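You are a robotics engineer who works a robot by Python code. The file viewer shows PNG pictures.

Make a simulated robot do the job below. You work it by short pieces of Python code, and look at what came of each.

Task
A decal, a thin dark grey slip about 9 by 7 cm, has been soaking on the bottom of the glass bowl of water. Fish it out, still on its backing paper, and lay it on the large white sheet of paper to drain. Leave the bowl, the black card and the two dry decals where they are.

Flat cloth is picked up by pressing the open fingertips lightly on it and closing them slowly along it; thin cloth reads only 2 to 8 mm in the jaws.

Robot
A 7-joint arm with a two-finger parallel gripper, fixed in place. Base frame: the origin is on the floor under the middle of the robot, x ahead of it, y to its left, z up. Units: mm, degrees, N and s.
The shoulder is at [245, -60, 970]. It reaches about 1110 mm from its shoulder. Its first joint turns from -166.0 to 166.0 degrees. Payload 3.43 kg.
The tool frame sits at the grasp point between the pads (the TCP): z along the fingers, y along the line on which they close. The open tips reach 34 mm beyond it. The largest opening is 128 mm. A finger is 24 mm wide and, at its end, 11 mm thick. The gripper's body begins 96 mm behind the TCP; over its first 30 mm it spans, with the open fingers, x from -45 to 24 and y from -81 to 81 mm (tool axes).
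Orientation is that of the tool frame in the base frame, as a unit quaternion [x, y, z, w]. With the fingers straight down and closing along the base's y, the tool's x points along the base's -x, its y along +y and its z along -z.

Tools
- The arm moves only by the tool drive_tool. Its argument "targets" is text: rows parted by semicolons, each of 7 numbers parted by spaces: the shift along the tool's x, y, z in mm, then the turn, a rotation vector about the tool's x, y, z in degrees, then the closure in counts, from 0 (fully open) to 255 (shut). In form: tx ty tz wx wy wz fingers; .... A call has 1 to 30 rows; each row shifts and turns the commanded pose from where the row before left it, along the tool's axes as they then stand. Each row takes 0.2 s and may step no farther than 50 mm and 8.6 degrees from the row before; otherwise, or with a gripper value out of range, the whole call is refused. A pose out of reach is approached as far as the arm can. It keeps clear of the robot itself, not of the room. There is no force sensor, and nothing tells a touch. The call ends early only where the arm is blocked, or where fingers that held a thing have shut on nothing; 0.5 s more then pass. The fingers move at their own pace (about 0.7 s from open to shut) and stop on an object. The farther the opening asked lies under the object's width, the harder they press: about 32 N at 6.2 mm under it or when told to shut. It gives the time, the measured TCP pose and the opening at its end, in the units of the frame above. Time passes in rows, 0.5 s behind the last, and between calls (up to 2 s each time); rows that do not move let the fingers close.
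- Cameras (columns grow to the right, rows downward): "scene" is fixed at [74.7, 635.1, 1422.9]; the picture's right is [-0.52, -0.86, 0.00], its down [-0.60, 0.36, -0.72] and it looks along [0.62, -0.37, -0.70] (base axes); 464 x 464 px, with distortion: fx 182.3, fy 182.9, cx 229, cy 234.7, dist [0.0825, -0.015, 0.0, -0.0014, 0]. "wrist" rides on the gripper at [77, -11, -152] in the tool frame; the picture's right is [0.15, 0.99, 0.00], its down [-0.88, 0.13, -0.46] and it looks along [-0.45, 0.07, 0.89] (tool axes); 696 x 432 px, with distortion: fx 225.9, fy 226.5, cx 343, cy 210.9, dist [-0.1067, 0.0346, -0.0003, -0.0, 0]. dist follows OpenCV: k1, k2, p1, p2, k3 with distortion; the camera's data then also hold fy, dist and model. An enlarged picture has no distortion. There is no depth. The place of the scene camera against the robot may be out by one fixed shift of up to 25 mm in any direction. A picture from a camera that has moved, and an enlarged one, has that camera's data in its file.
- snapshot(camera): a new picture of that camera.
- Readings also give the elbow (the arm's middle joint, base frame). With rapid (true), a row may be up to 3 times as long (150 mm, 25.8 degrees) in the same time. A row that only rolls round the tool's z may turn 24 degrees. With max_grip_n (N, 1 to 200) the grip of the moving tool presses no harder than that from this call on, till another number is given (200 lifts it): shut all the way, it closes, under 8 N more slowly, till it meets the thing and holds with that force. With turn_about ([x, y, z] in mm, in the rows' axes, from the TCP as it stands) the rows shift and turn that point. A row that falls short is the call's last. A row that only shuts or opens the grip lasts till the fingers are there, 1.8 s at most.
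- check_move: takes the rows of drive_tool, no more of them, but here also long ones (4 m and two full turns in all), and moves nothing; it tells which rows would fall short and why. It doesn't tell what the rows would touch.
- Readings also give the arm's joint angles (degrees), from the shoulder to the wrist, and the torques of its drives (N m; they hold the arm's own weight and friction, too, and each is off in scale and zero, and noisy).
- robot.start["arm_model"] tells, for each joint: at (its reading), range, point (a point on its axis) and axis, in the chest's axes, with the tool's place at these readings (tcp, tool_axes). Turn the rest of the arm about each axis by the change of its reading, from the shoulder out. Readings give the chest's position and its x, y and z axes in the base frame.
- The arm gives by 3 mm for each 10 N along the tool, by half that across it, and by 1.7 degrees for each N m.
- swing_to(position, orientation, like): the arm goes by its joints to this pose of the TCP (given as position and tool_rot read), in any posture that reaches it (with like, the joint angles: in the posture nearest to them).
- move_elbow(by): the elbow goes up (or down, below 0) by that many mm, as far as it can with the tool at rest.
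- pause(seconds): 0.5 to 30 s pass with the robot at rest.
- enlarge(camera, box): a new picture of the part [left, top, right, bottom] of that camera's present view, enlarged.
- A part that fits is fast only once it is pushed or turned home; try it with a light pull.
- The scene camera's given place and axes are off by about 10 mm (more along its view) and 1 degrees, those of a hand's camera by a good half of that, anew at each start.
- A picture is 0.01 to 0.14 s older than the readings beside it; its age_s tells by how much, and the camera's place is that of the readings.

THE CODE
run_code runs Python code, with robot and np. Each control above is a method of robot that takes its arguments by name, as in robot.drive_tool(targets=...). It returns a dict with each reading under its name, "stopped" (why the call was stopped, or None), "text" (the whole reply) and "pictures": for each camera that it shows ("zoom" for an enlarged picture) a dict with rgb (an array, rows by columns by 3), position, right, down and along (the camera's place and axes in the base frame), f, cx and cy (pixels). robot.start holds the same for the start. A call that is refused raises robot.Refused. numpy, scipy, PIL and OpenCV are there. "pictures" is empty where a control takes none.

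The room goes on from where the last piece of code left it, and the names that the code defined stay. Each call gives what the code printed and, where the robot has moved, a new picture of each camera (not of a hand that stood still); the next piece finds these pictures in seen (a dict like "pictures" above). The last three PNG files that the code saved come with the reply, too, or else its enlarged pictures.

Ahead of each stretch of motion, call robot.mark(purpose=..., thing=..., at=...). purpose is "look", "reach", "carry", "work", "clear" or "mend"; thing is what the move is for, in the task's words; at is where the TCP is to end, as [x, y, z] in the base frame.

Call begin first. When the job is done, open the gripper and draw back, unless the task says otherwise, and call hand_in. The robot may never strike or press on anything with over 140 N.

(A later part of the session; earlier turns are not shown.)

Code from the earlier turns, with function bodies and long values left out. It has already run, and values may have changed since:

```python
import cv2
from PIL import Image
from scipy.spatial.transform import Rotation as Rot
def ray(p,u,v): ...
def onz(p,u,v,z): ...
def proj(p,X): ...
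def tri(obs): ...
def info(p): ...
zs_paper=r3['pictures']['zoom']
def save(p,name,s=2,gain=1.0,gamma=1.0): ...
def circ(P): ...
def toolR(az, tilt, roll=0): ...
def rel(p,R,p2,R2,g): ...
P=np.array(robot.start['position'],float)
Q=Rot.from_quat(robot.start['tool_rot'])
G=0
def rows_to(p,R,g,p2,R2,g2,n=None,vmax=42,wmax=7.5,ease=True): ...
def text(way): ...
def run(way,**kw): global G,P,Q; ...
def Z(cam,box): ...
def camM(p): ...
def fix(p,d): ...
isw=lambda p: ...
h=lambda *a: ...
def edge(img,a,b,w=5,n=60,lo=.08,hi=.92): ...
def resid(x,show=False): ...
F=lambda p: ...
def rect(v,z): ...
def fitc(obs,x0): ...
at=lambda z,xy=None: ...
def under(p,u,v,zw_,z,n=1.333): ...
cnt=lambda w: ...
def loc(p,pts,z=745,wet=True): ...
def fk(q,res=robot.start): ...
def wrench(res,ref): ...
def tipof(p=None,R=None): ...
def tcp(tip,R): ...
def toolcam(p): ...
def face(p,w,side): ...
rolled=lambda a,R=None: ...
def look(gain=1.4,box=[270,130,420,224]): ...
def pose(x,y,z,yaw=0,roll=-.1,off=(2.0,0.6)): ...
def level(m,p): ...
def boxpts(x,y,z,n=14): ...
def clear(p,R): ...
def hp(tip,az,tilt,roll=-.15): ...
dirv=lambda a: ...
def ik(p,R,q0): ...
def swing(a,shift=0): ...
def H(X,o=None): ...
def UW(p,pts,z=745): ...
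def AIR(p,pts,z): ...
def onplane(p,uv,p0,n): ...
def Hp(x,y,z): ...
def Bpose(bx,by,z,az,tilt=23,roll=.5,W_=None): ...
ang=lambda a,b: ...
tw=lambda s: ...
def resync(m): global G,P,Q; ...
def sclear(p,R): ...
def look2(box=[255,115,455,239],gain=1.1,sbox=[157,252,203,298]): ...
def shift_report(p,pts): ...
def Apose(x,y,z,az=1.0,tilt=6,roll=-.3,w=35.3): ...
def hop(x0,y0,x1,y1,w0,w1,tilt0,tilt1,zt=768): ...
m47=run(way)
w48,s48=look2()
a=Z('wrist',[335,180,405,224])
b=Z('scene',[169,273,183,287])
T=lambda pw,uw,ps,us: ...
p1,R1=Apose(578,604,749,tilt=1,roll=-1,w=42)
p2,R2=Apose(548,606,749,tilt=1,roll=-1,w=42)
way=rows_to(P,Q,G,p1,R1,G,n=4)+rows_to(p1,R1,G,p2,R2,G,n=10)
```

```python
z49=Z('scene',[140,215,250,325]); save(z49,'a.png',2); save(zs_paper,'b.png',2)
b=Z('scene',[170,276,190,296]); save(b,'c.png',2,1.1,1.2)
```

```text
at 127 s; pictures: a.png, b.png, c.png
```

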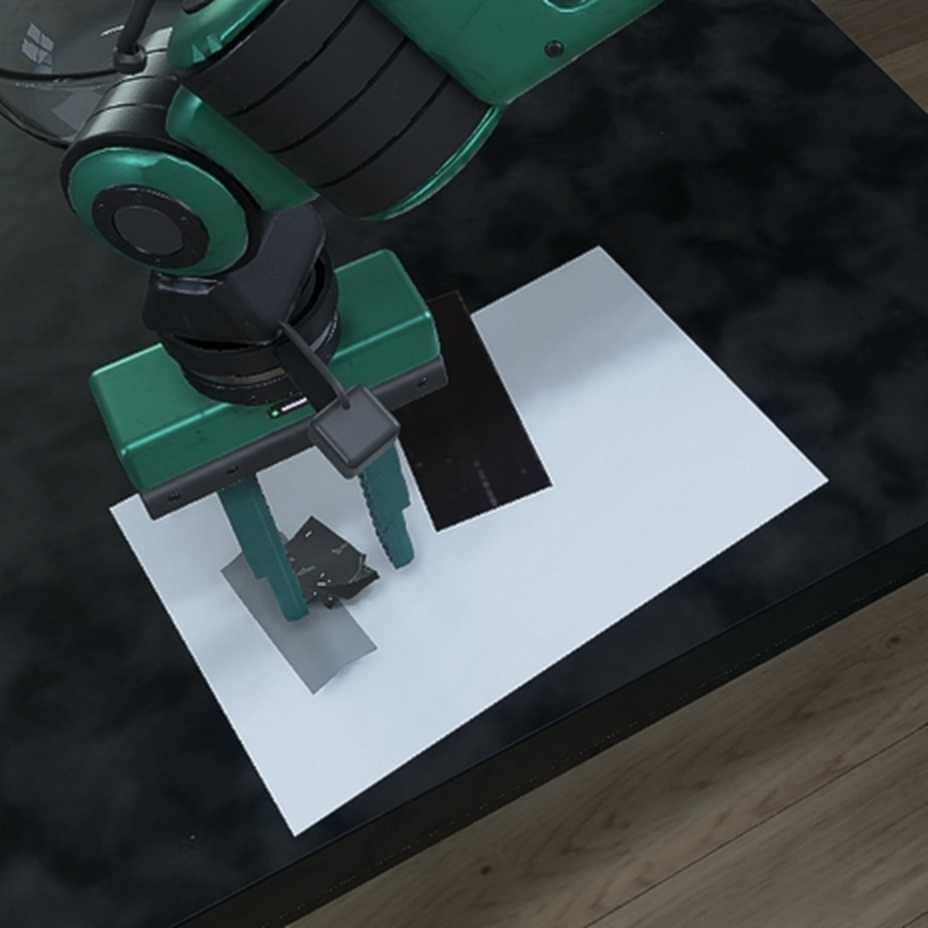

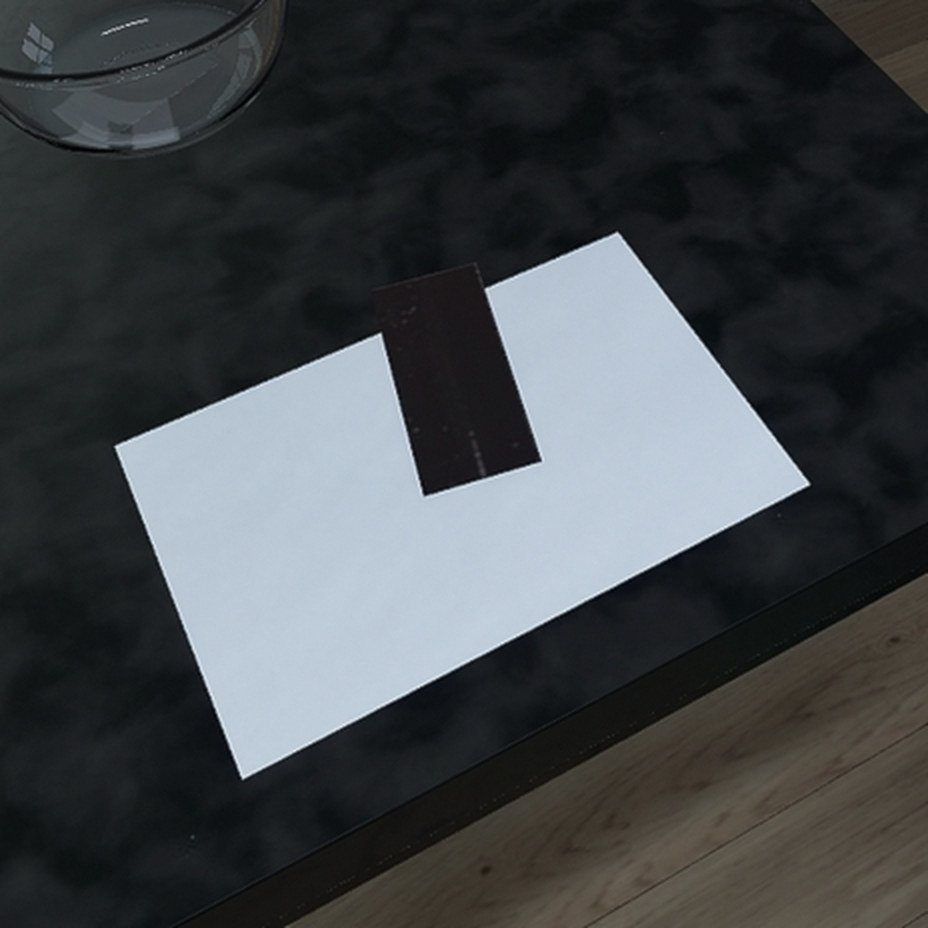

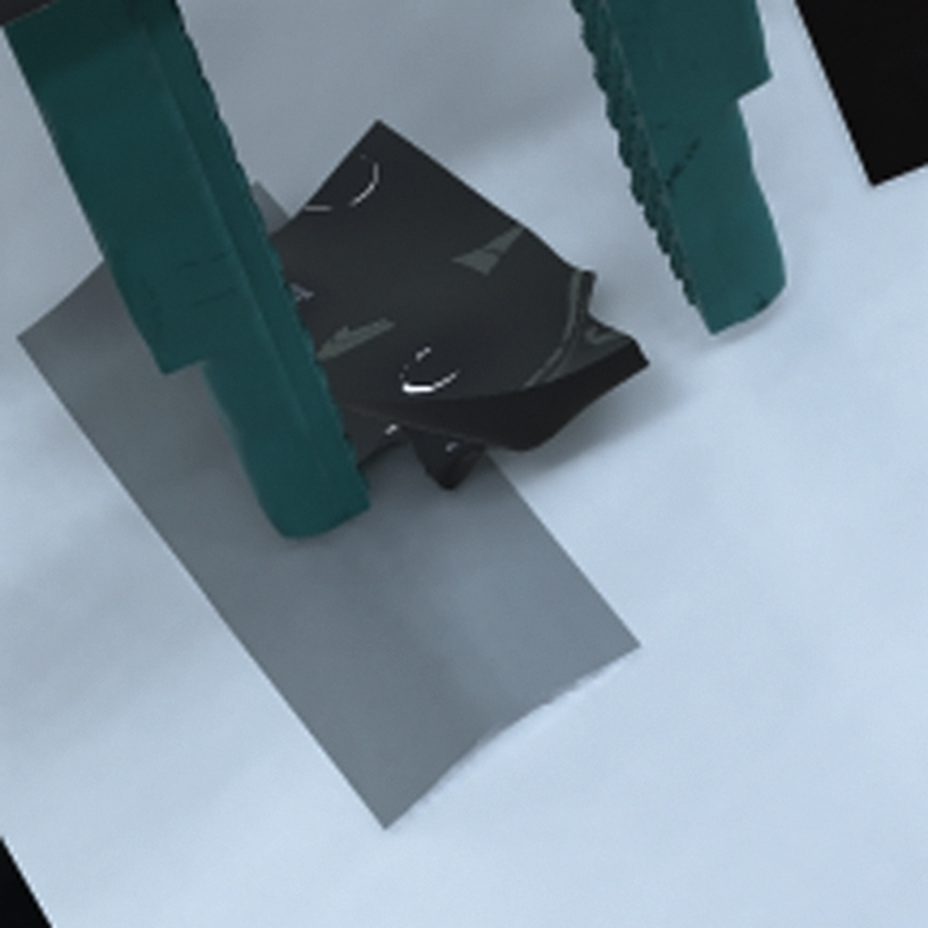

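```python
D=shift_report(z49,[(295,835),(829,481),(599,246),(437,531),(552,485)])
print(AIR(z49,[(110,509)],738)-AIR(zs_paper,[(115,446)],738))
O=AIR(zs_paper,[(242,778),(810,482),(618,232),(424,495),(541,462),(115,446)],738)[:,:2]
N=AIR(z49,[(295,835),(829,481),(599,246),(437,531),(552,485),(110,509)],738)[:,:2]
def rigid(N,O):
    cn,co=N.mean(0),O.mean(0);U,S,Vt=np.linalg.svd((O-co).T@(N-cn));R=U@Vt
    return R,co-R@cn
R_,t_=rigid(N,O);print(np.degrees(np.arctan2(R_[1,0],R_[0,0])), (N@R_.T+t_-O).round(1))
c=np.array([558,606.]);print(R_@c+t_-c)
```

```text
[[-36.4 -11.6]
 [ -4.5  -8.6]
 [ -4.3  14.8]
 [-23.3   2.7]
 [-15.8   1.3]]
[[-37.93425657  12.39712424   0.        ]]
-6.386177870979201 [[ 0.  -1.3]
 [-1.2 -0.3]
 [ 0.5 -0.2]
 [-0.   1.4]
 [ 0.7  1. ]
 [-0.1 -0.6]]
[31.26953367 -1.11352477]
at 127 s; pictures: none, as the robot has not moved
```

```python
p2,R2=Apose(579.5,604.5,748,tilt=1,roll=-1,w=42)
robot.mark(purpose='mend',thing='large white sheet of paper',at=list(map(float,p2)))
m50=run(rows_to(P,Q,G,p2,R2,G,n=10))
w50,s50=look2()
z50=Z('scene',[140,215,250,325])
B=z50['rgb'].mean(2);A0=zs_paper['rgb'].mean(2)
save(np.dstack([A0,B,B]),'c.png',2)
```

```text
clock: 128.9
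position: [588.5, 580.4, 777.8]
tool_rot: [-0.009, 1.0, -0.006, 0.012]
gripper_width: 42.1
joint angles: [-56.9, 49.5, 15.5, 76.6, 23.2, 52.5, 47.2]
joint torques: [-0.22, -35.28, 2.22, -9.86, -0.12, -0.13, 0.18]
elbow: [439.5, 255.7, 1235.6]
joints allow a turn about the tool's z of: [160.0, -280.0]
chest position: [258.3, -0.6, 966.4]
chest axes: [[0.9999, 0.0, -0.0138], [0.0, 1.0, -0.0001], [0.0138, 0.0001, 0.9999]]
cmd [591.4 582.1 782.2] err [-2.9 -1.7 -4.4] rot err [-0.3  -0.37 -0.02]
at 129 s; pictures: scene, wrist, a.png, b.png, c.png
```

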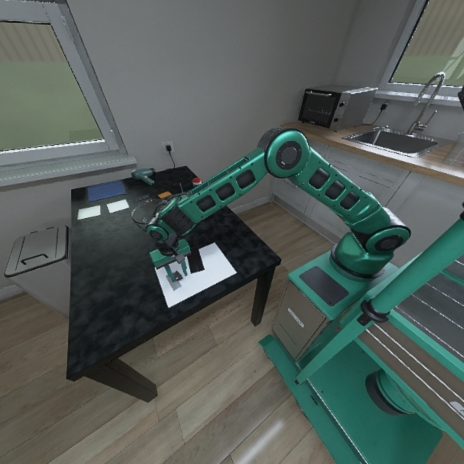

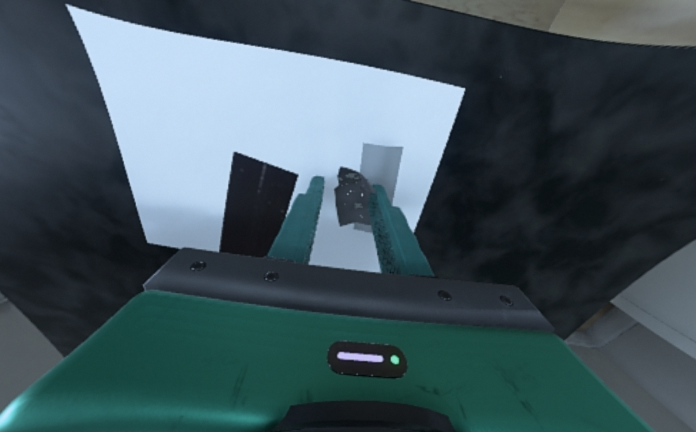

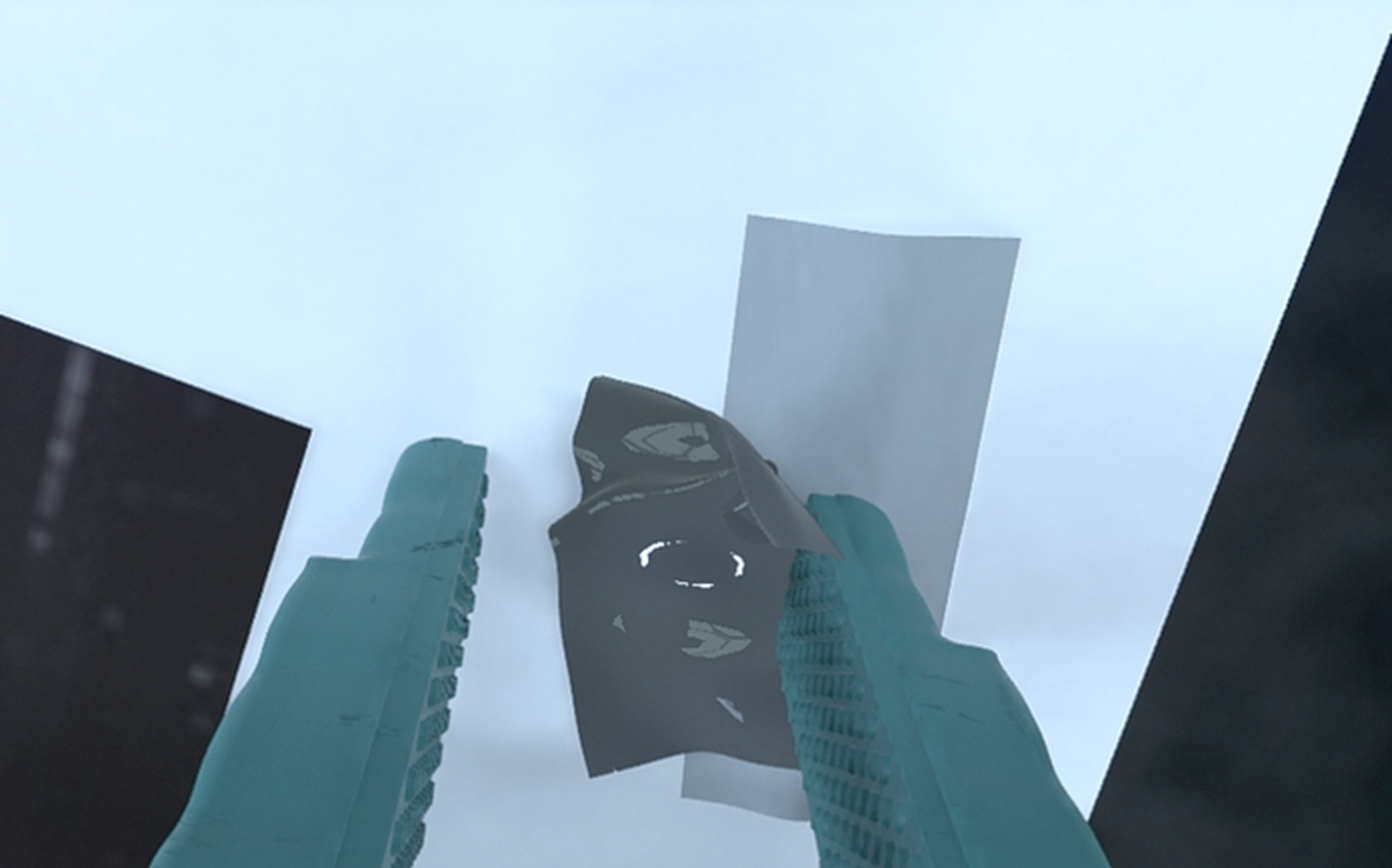

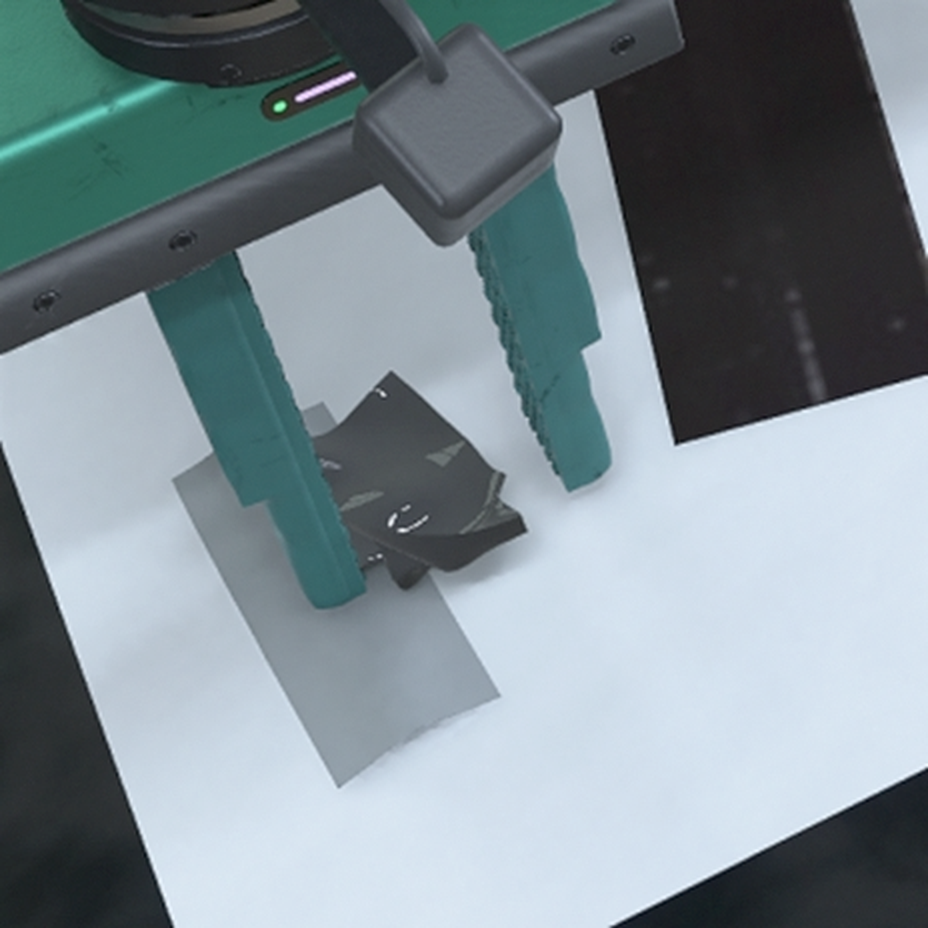

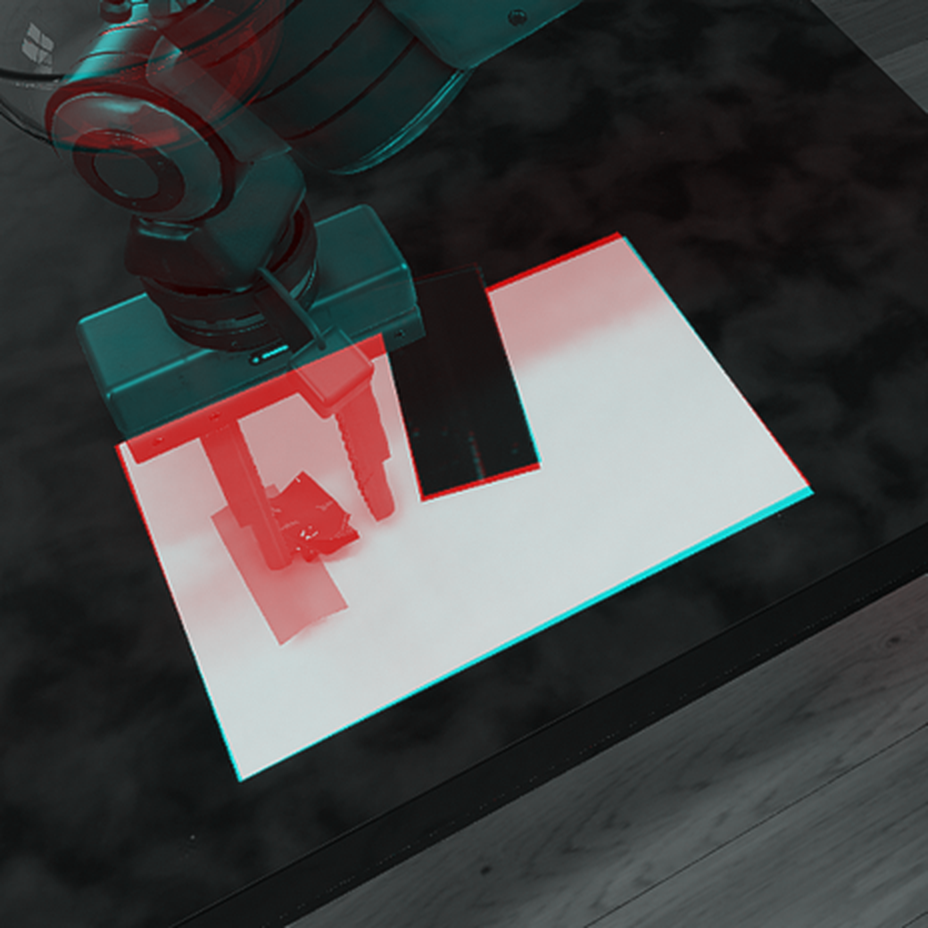

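```python
p1,R1=Apose(579.5,604.5,766,tilt=1,roll=-1,w=42)
p2,R2=Apose(582,612,800,tilt=1,roll=-1,w=42)
robot.mark(purpose='mend',thing='decal',at=list(map(float,p2)))
m51=run(rows_to(P,Q,G,p1,R1,G,n=5,ease=False)+rows_to(p1,R1,G,p2,R2,G,n=6,ease=False))
w51,s51=look2()
```

```text
clock: 131.6
position: [590.2, 585.5, 831.6]
tool_rot: [-0.009, 1.0, -0.006, 0.012]
gripper_width: 42.1
joint angles: [-58.2, 47.0, 14.1, 73.0, 24.3, 58.4, 45.8]
joint torques: [0.34, -35.88, 1.77, -10.08, 0.1, -0.03, 0.19]
elbow: [426.3, 251.6, 1250.4]
joints allow a turn about the tool's z of: [160.0, -290.0]
chest position: [258.3, -0.5, 966.4]
chest axes: [[0.9999, 0.0, -0.0138], [0.0, 1.0, -0.0001], [0.0138, 0.0001, 0.9999]]
cmd [593.9 589.6 834.2] err [-3.7 -4.1 -2.6] rot err [-0.3  -0.37 -0.02]
at 133 s; pictures: scene, wrist, a.png, b.png
```

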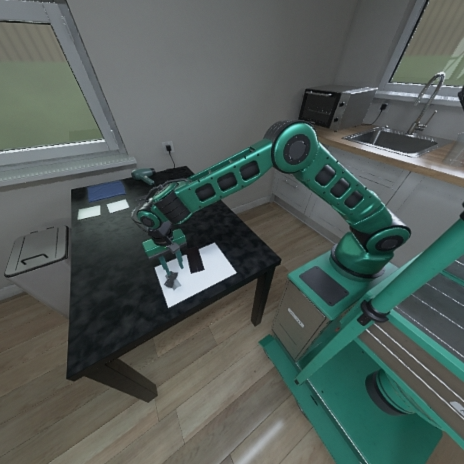

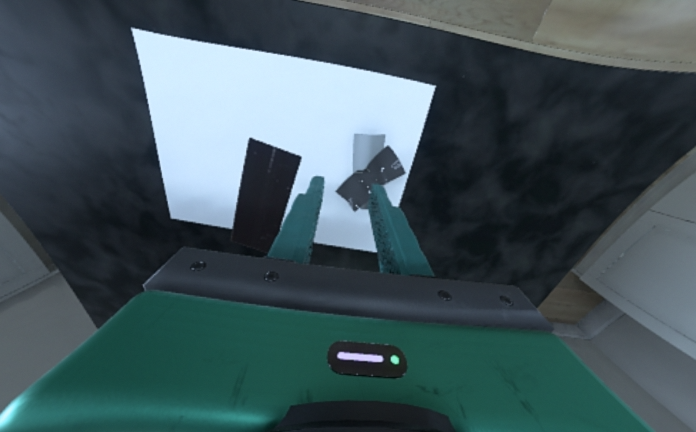

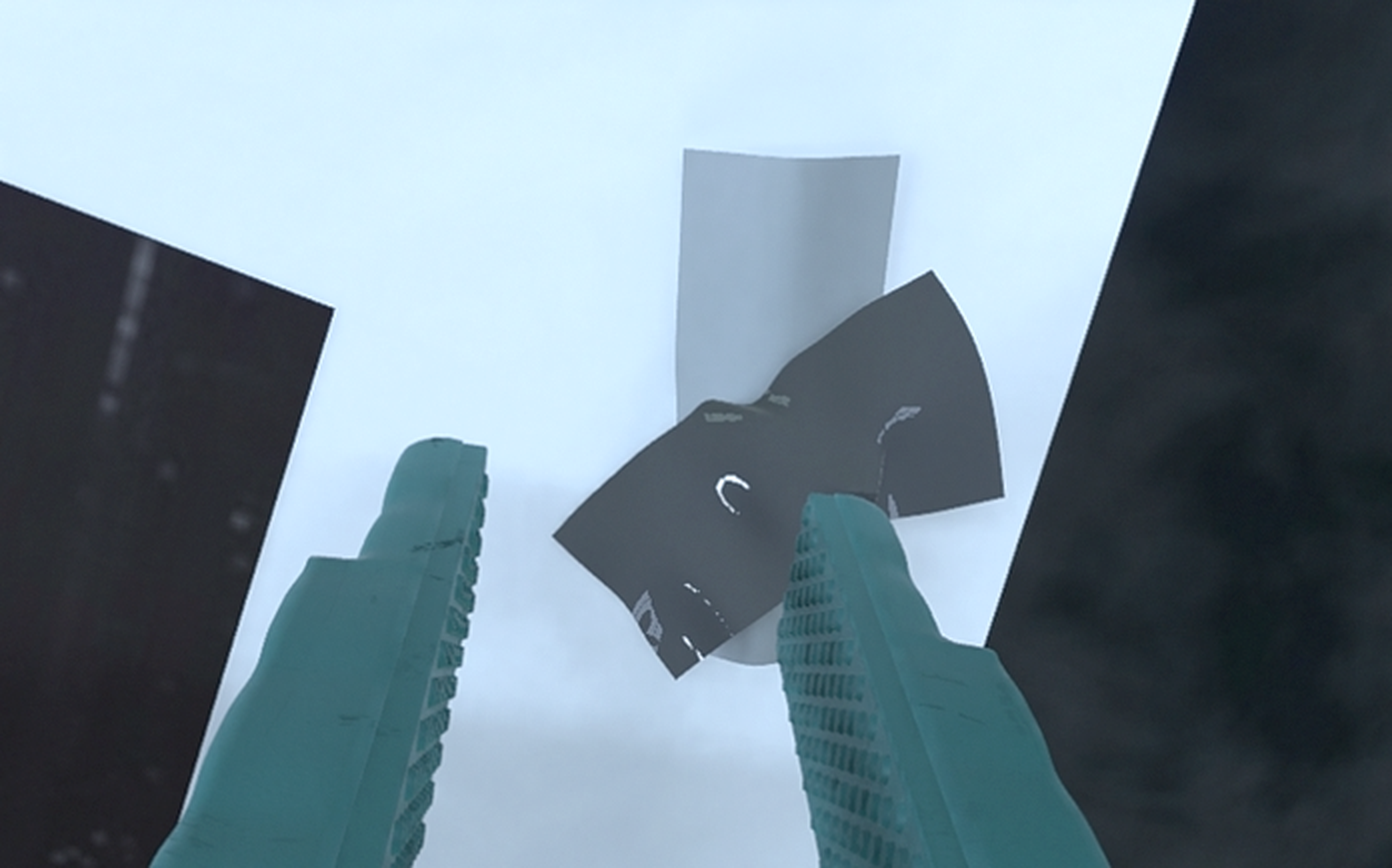

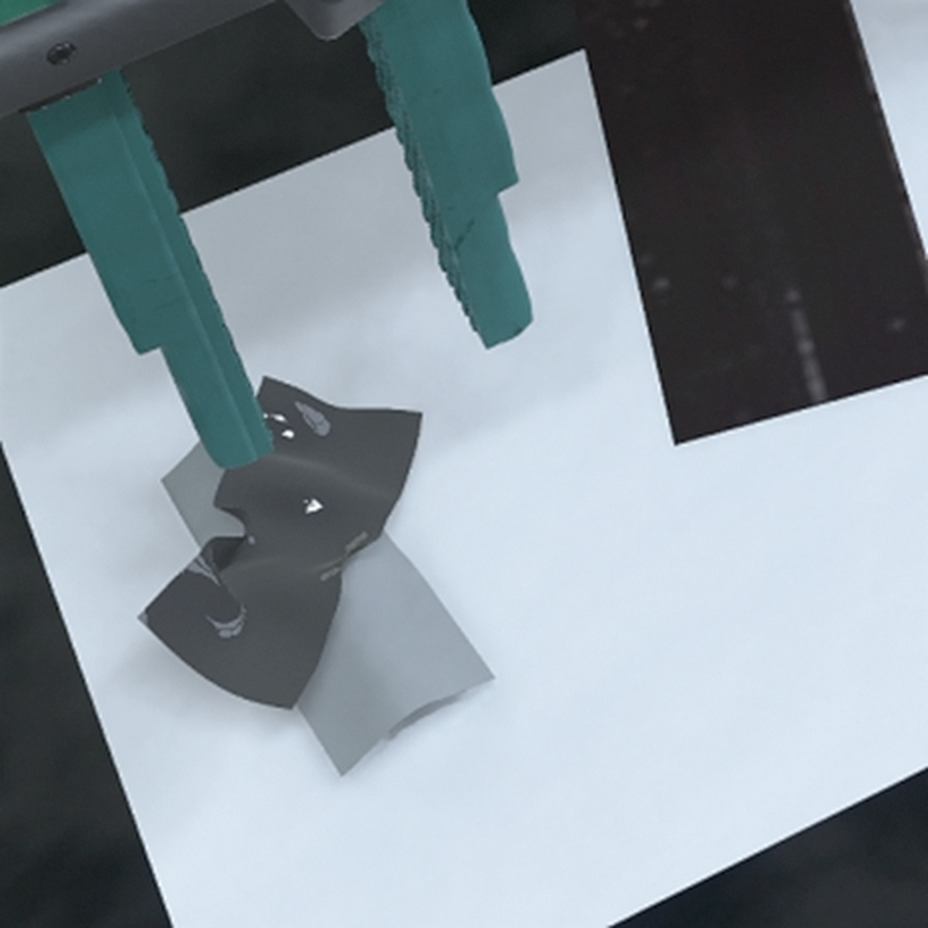

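```python
for n,uw,us in [('f near-left',(932,270),(292,709)),('f near-right',(1004,497),(138,617)),('f far-left',(552,536),(423,412)),('f far-right',(677,680),(264,376)),('left bump',(707,401),(383,535)),('b near left',(684,148),(495,678)),('b near right',(900,155),(342,776)),('ridge near',(800,158),(420,708))]:
    X,e=T(w51,uw,s51,us); print(n,X.round(1),np.round(e,1))
print(AIR(s51,[(161,481)],740))
w52,s52=look2(box=[320,145,430,229],sbox=[162,271,184,293])
```

```text
f near-left [558.  625.6 748.7] [1.6 1.6]
f near-right [590.  645.2 755. ] [1.6 1.6]
f far-left [616.6 576.4 740.7] [1.2 1.2]
f far-right [639.4 602.8 744.8] [1.3 1.3]
left bump [584.2 596.  751.6] [0.4 0.4]
b near left [548.6 586.6 739.9] [0.4 0.4]
b near right [544.3 620.2 738.7] [0.4 0.4]
ridge near [545.9 603.  746.4] [0.6 0.6]
[[629.46628273 630.71181948 740.        ]]
at 133 s; pictures: a.png, b.png
```

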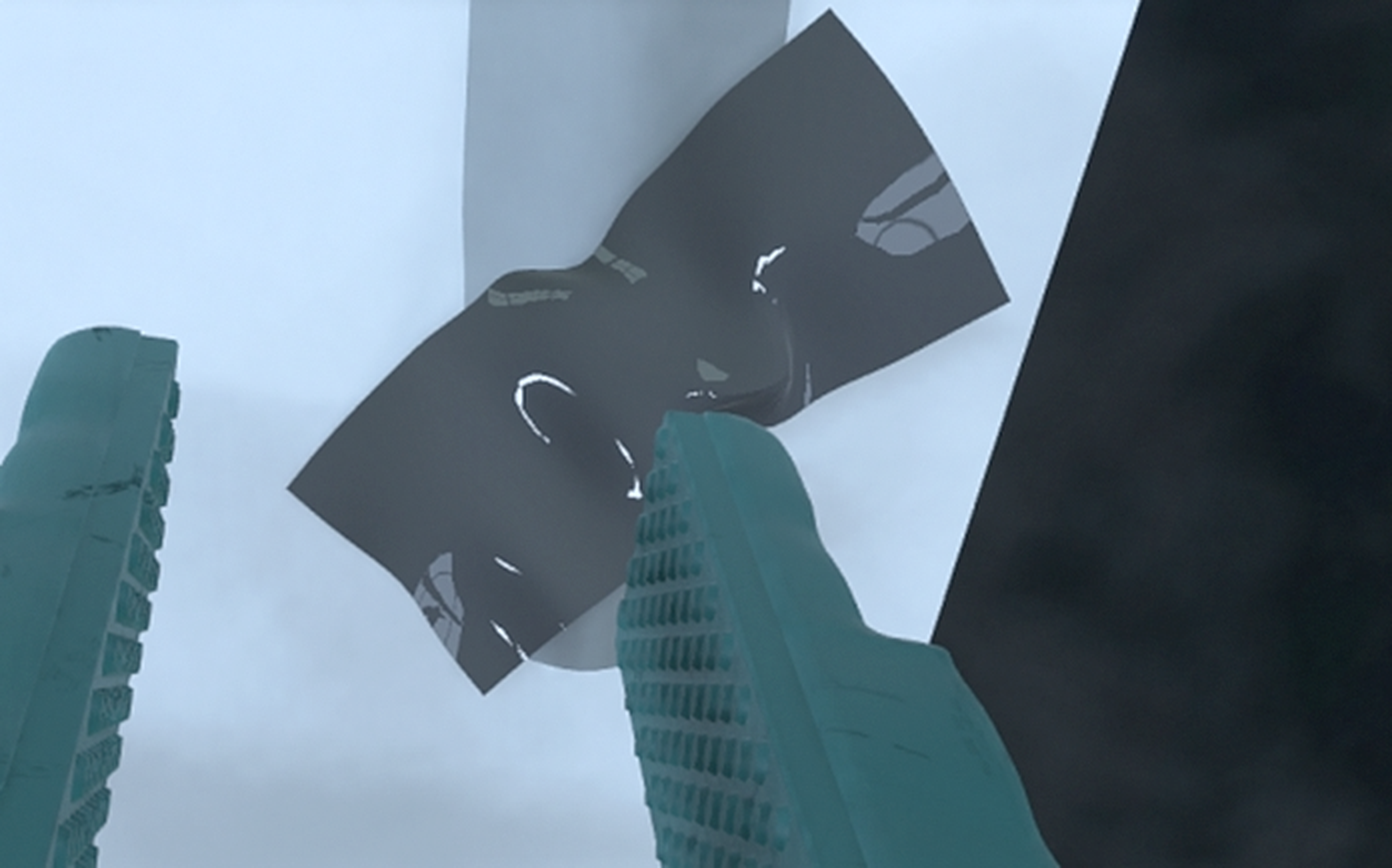

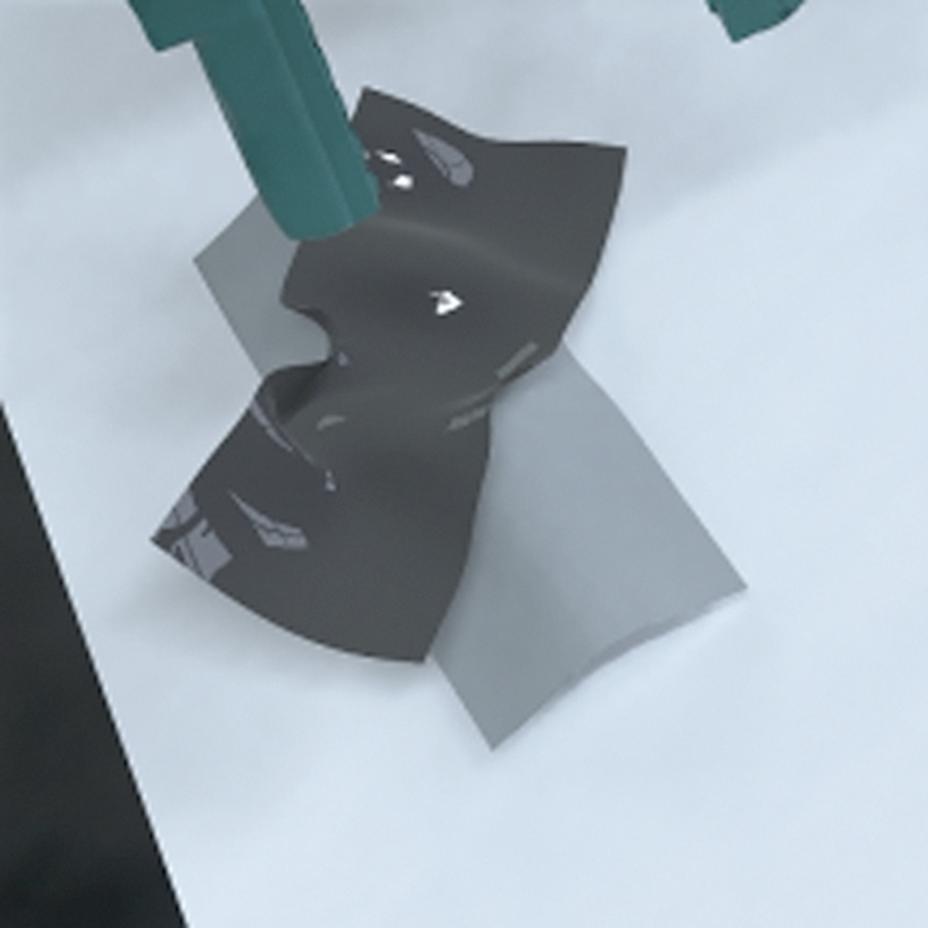

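```python
OFF3=np.array([3,2.5,3.])
def Bpose(x,y,z,az,roll,w,tilt=-.4,off=None):
    R=hp(np.zeros(3),az,tilt,roll)[1]
    return np.array([x,y,z])+(OFF3 if off is None else off)-R.apply([0,-(w/2+5.5),34]),R
def tips(res):
    R=Rot.from_quat(res['tool_rot']);p=np.array(res['position']);w=res['gripper_width']
    a,b=p+R.apply([0,w/2+5.5,34]),p+R.apply([0,-(w/2+5.5),34])
    print('A',a.round(1),'B',b.round(1));return a,b
tips(m50);tips(m47)
p2,R2=Bpose(611,605,768,50,6,25)
way=rows_to(P,Q,G,p2,R2,cnt(25))
print(robot.check_move(targets=text(way))['text'])
robot.mark(purpose='mend',thing='decal',at=list(map(float,p2)))
m53=run(way);tips(m53)
w53,s53=look2()
```

```text
A [588.8 606.5 743.5] B [589.8 553.5 744.1]
A [587.1 605.6 740.8] B [588.2 552.8 741.2]
every row is in reach
clock: 135.4
position: [601.0, 614.4, 804.6]
tool_rot: [-0.423, 0.905, 0.046, -0.021]
gripper_width: 24.9
joint angles: [-57.1, 50.9, 8.5, 69.1, 3.0, 58.8, 9.5]
joint torques: [-0.55, -36.72, 2.01, -10.6, -0.32, -0.04, 0.28]
elbow: [445.9, 263.4, 1224.1]
joints allow a turn about the tool's z of: [220.0, -240.0]
chest position: [258.3, -0.5, 966.5]
chest axes: [[0.9999, 0.0, -0.0137], [0.0, 1.0, -0.0001], [0.0137, 0.0001, 0.9999]]
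cmd [603.2 616.9 806.7] err [-2.2 -2.5 -2.1] rot err [ 0.21 -0.44 -0.1 ]
A [584.7 628.1 772.6] B [612.1 605.2 769. ]
at 135 s; pictures: scene, wrist, a.png, b.png
```

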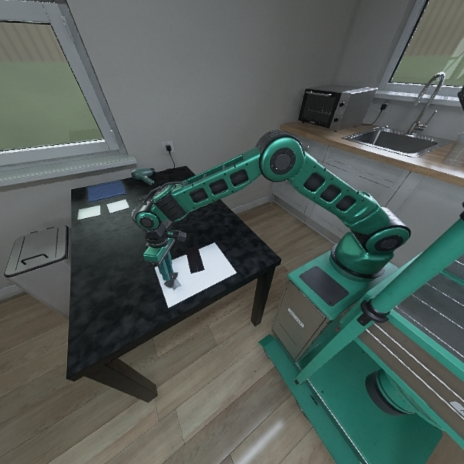

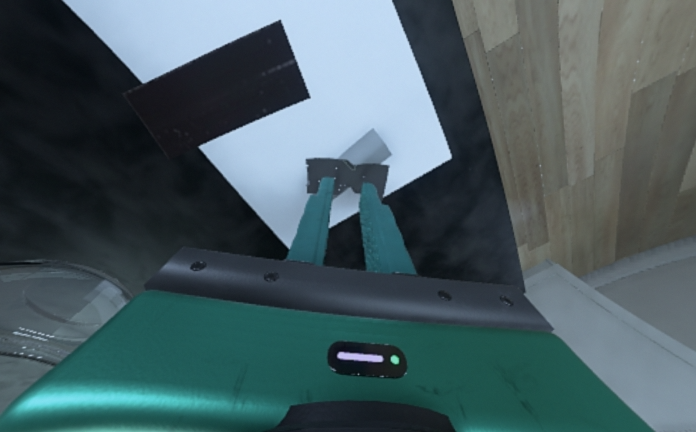

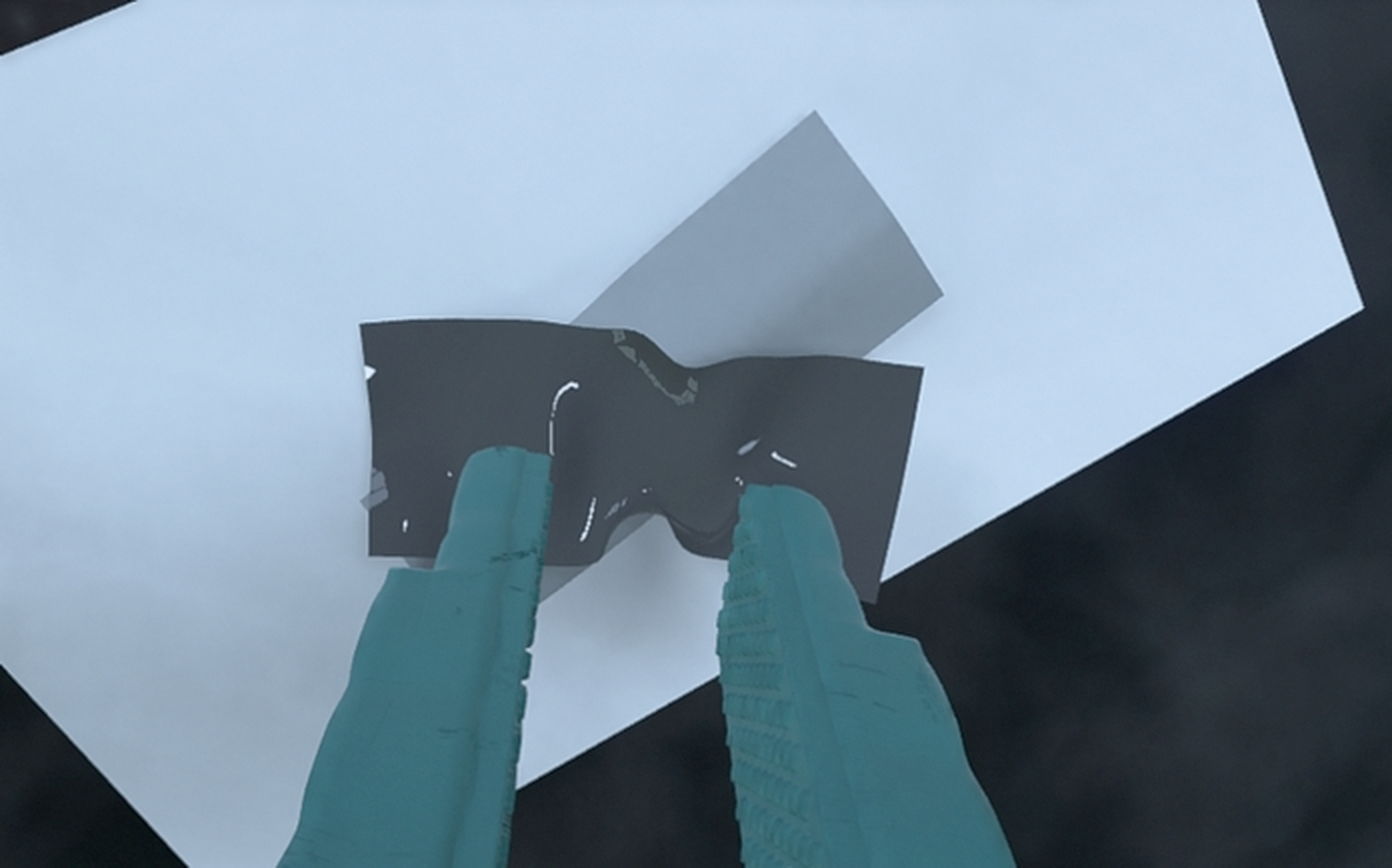

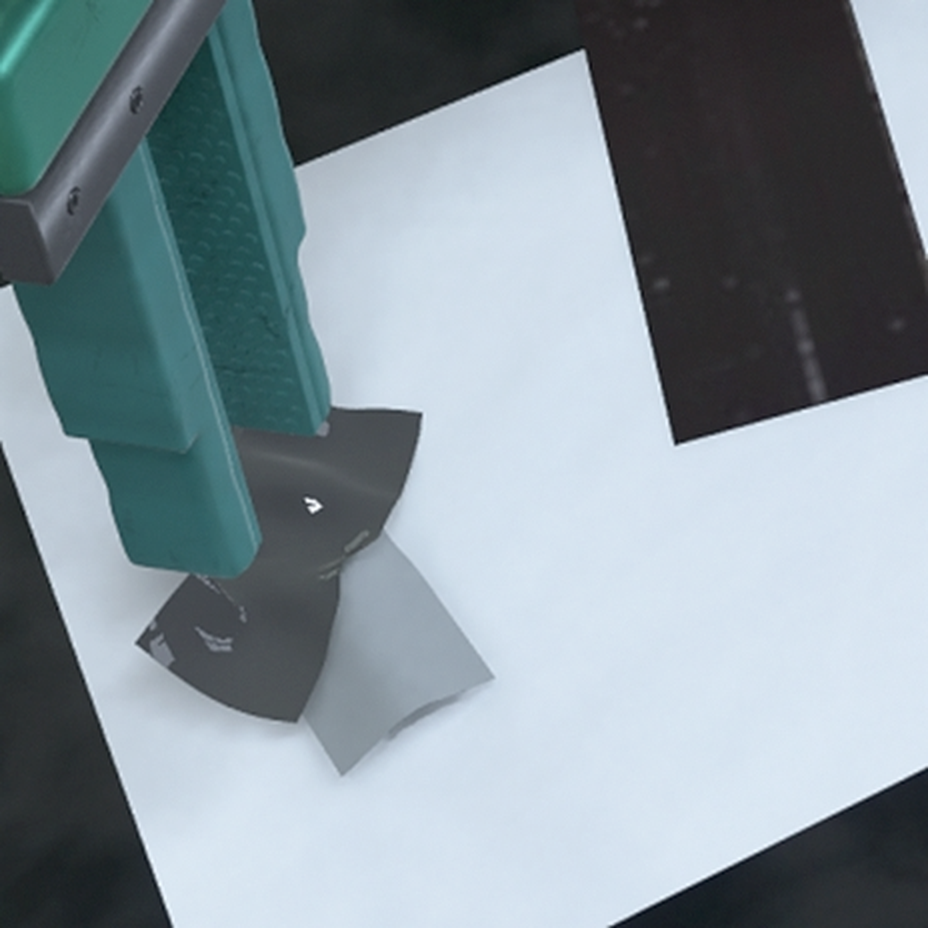

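```python
pts={}
for n,uw,us in [('NL',(924,367),(298,722)),('NR',(877,604),(135,642)),('FL',(360,324),(423,412)),('bump',(635,331),(383,535)),('bNL',(816,110),(495,678)),('bNR',(944,295),(342,776))]:
    X,e=T(w53,uw,s53,us); pts[n]=X; print(n,X.round(1),np.round(e,1))
X,e=T(w53,(369,555),s51,(264,376));print('FR',X.round(1),e)
X,e=T(w53,(655,513),s52,(330,355));print('fold in',X.round(1),e)
X,e=T(w53,(598,563),s52,(283,300));print('fold far',X.round(1),e)
X,e=T(w53,(690,552),s52,(265,378));print('fold near',X.round(1),e)
def foot(pic,p,R,w,name,gain=1.2):
    im=cv2.resize((np.clip(pic['rgb']/255*gain,0,1)**.8*255).astype(np.uint8),None,fx=2,fy=2,interpolation=cv2.INTER_CUBIC)
    for s in (1,-1):
        c=np.array([p+R.apply([x,s*(w/2+y),34]) for x,y in [(-11,0),(11,0),(11,10),(-11,10)]])
        cv2.polylines(im,[np.round(proj(F(pic),c)*2+.5).astype(np.int32)],True,(255,60,0),2)
    Image.fromarray(im).save(name)
p,R=Bpose(612,604,743,50,6,31,off=np.zeros(3))
foot(w53,p,R,31,'a.png');foot(s53,p,R,31,'b.png')
```

```text
NL [551.9 623.6 750.6] [0.7 0.7]
NR [574.9 645.2 765.5] [0.8 0.8]
FL [617.9 576.8 738.9] [0.7 0.7]
bump [584.1 595.5 751.4] [0.1 0.1]
bNL [547.6 586.4 741.1] [0.8 0.8]
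bNR [543.3 619.9 739.8] [0.7 0.7]
FR [635.  603.4 750.5] [np.float64(0.8583958785798065), np.float64(0.8583958785799156)]
fold in [595.6 619.7 754.3] [np.float64(0.6978681748831891), np.float64(0.6978681748831721)]
fold far [606.9 622.1 753.5] [np.float64(0.7667288751465178), np.float64(0.7667288751464761)]
fold near [594.5 627.2 756.7] [np.float64(1.0861869107988427), np.float64(1.0861869107990518)]
at 135 s; pictures: a.png, b.png
```

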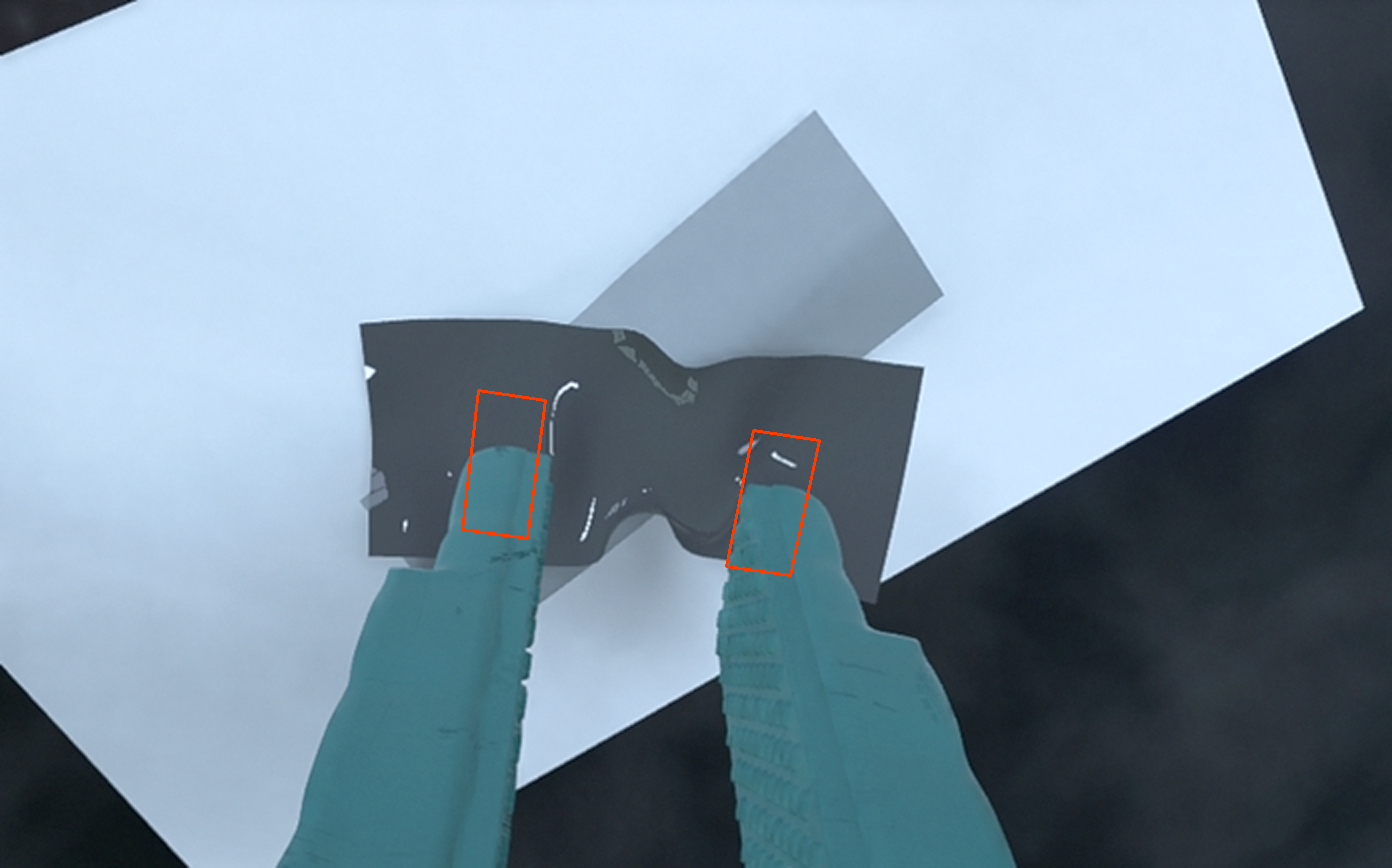

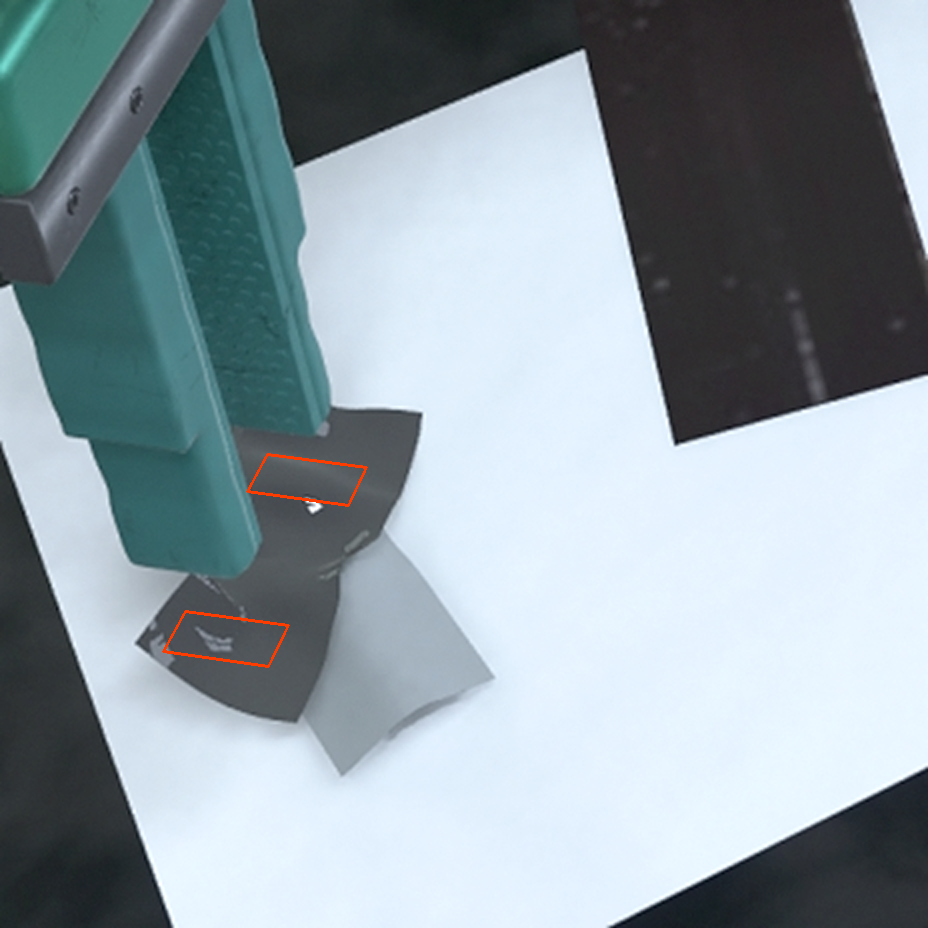

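```python
r=robot.pause(seconds=8)
w54,s54=look2()
```

```text
at 143 s; pictures: scene, wrist, a.png, b.png
```

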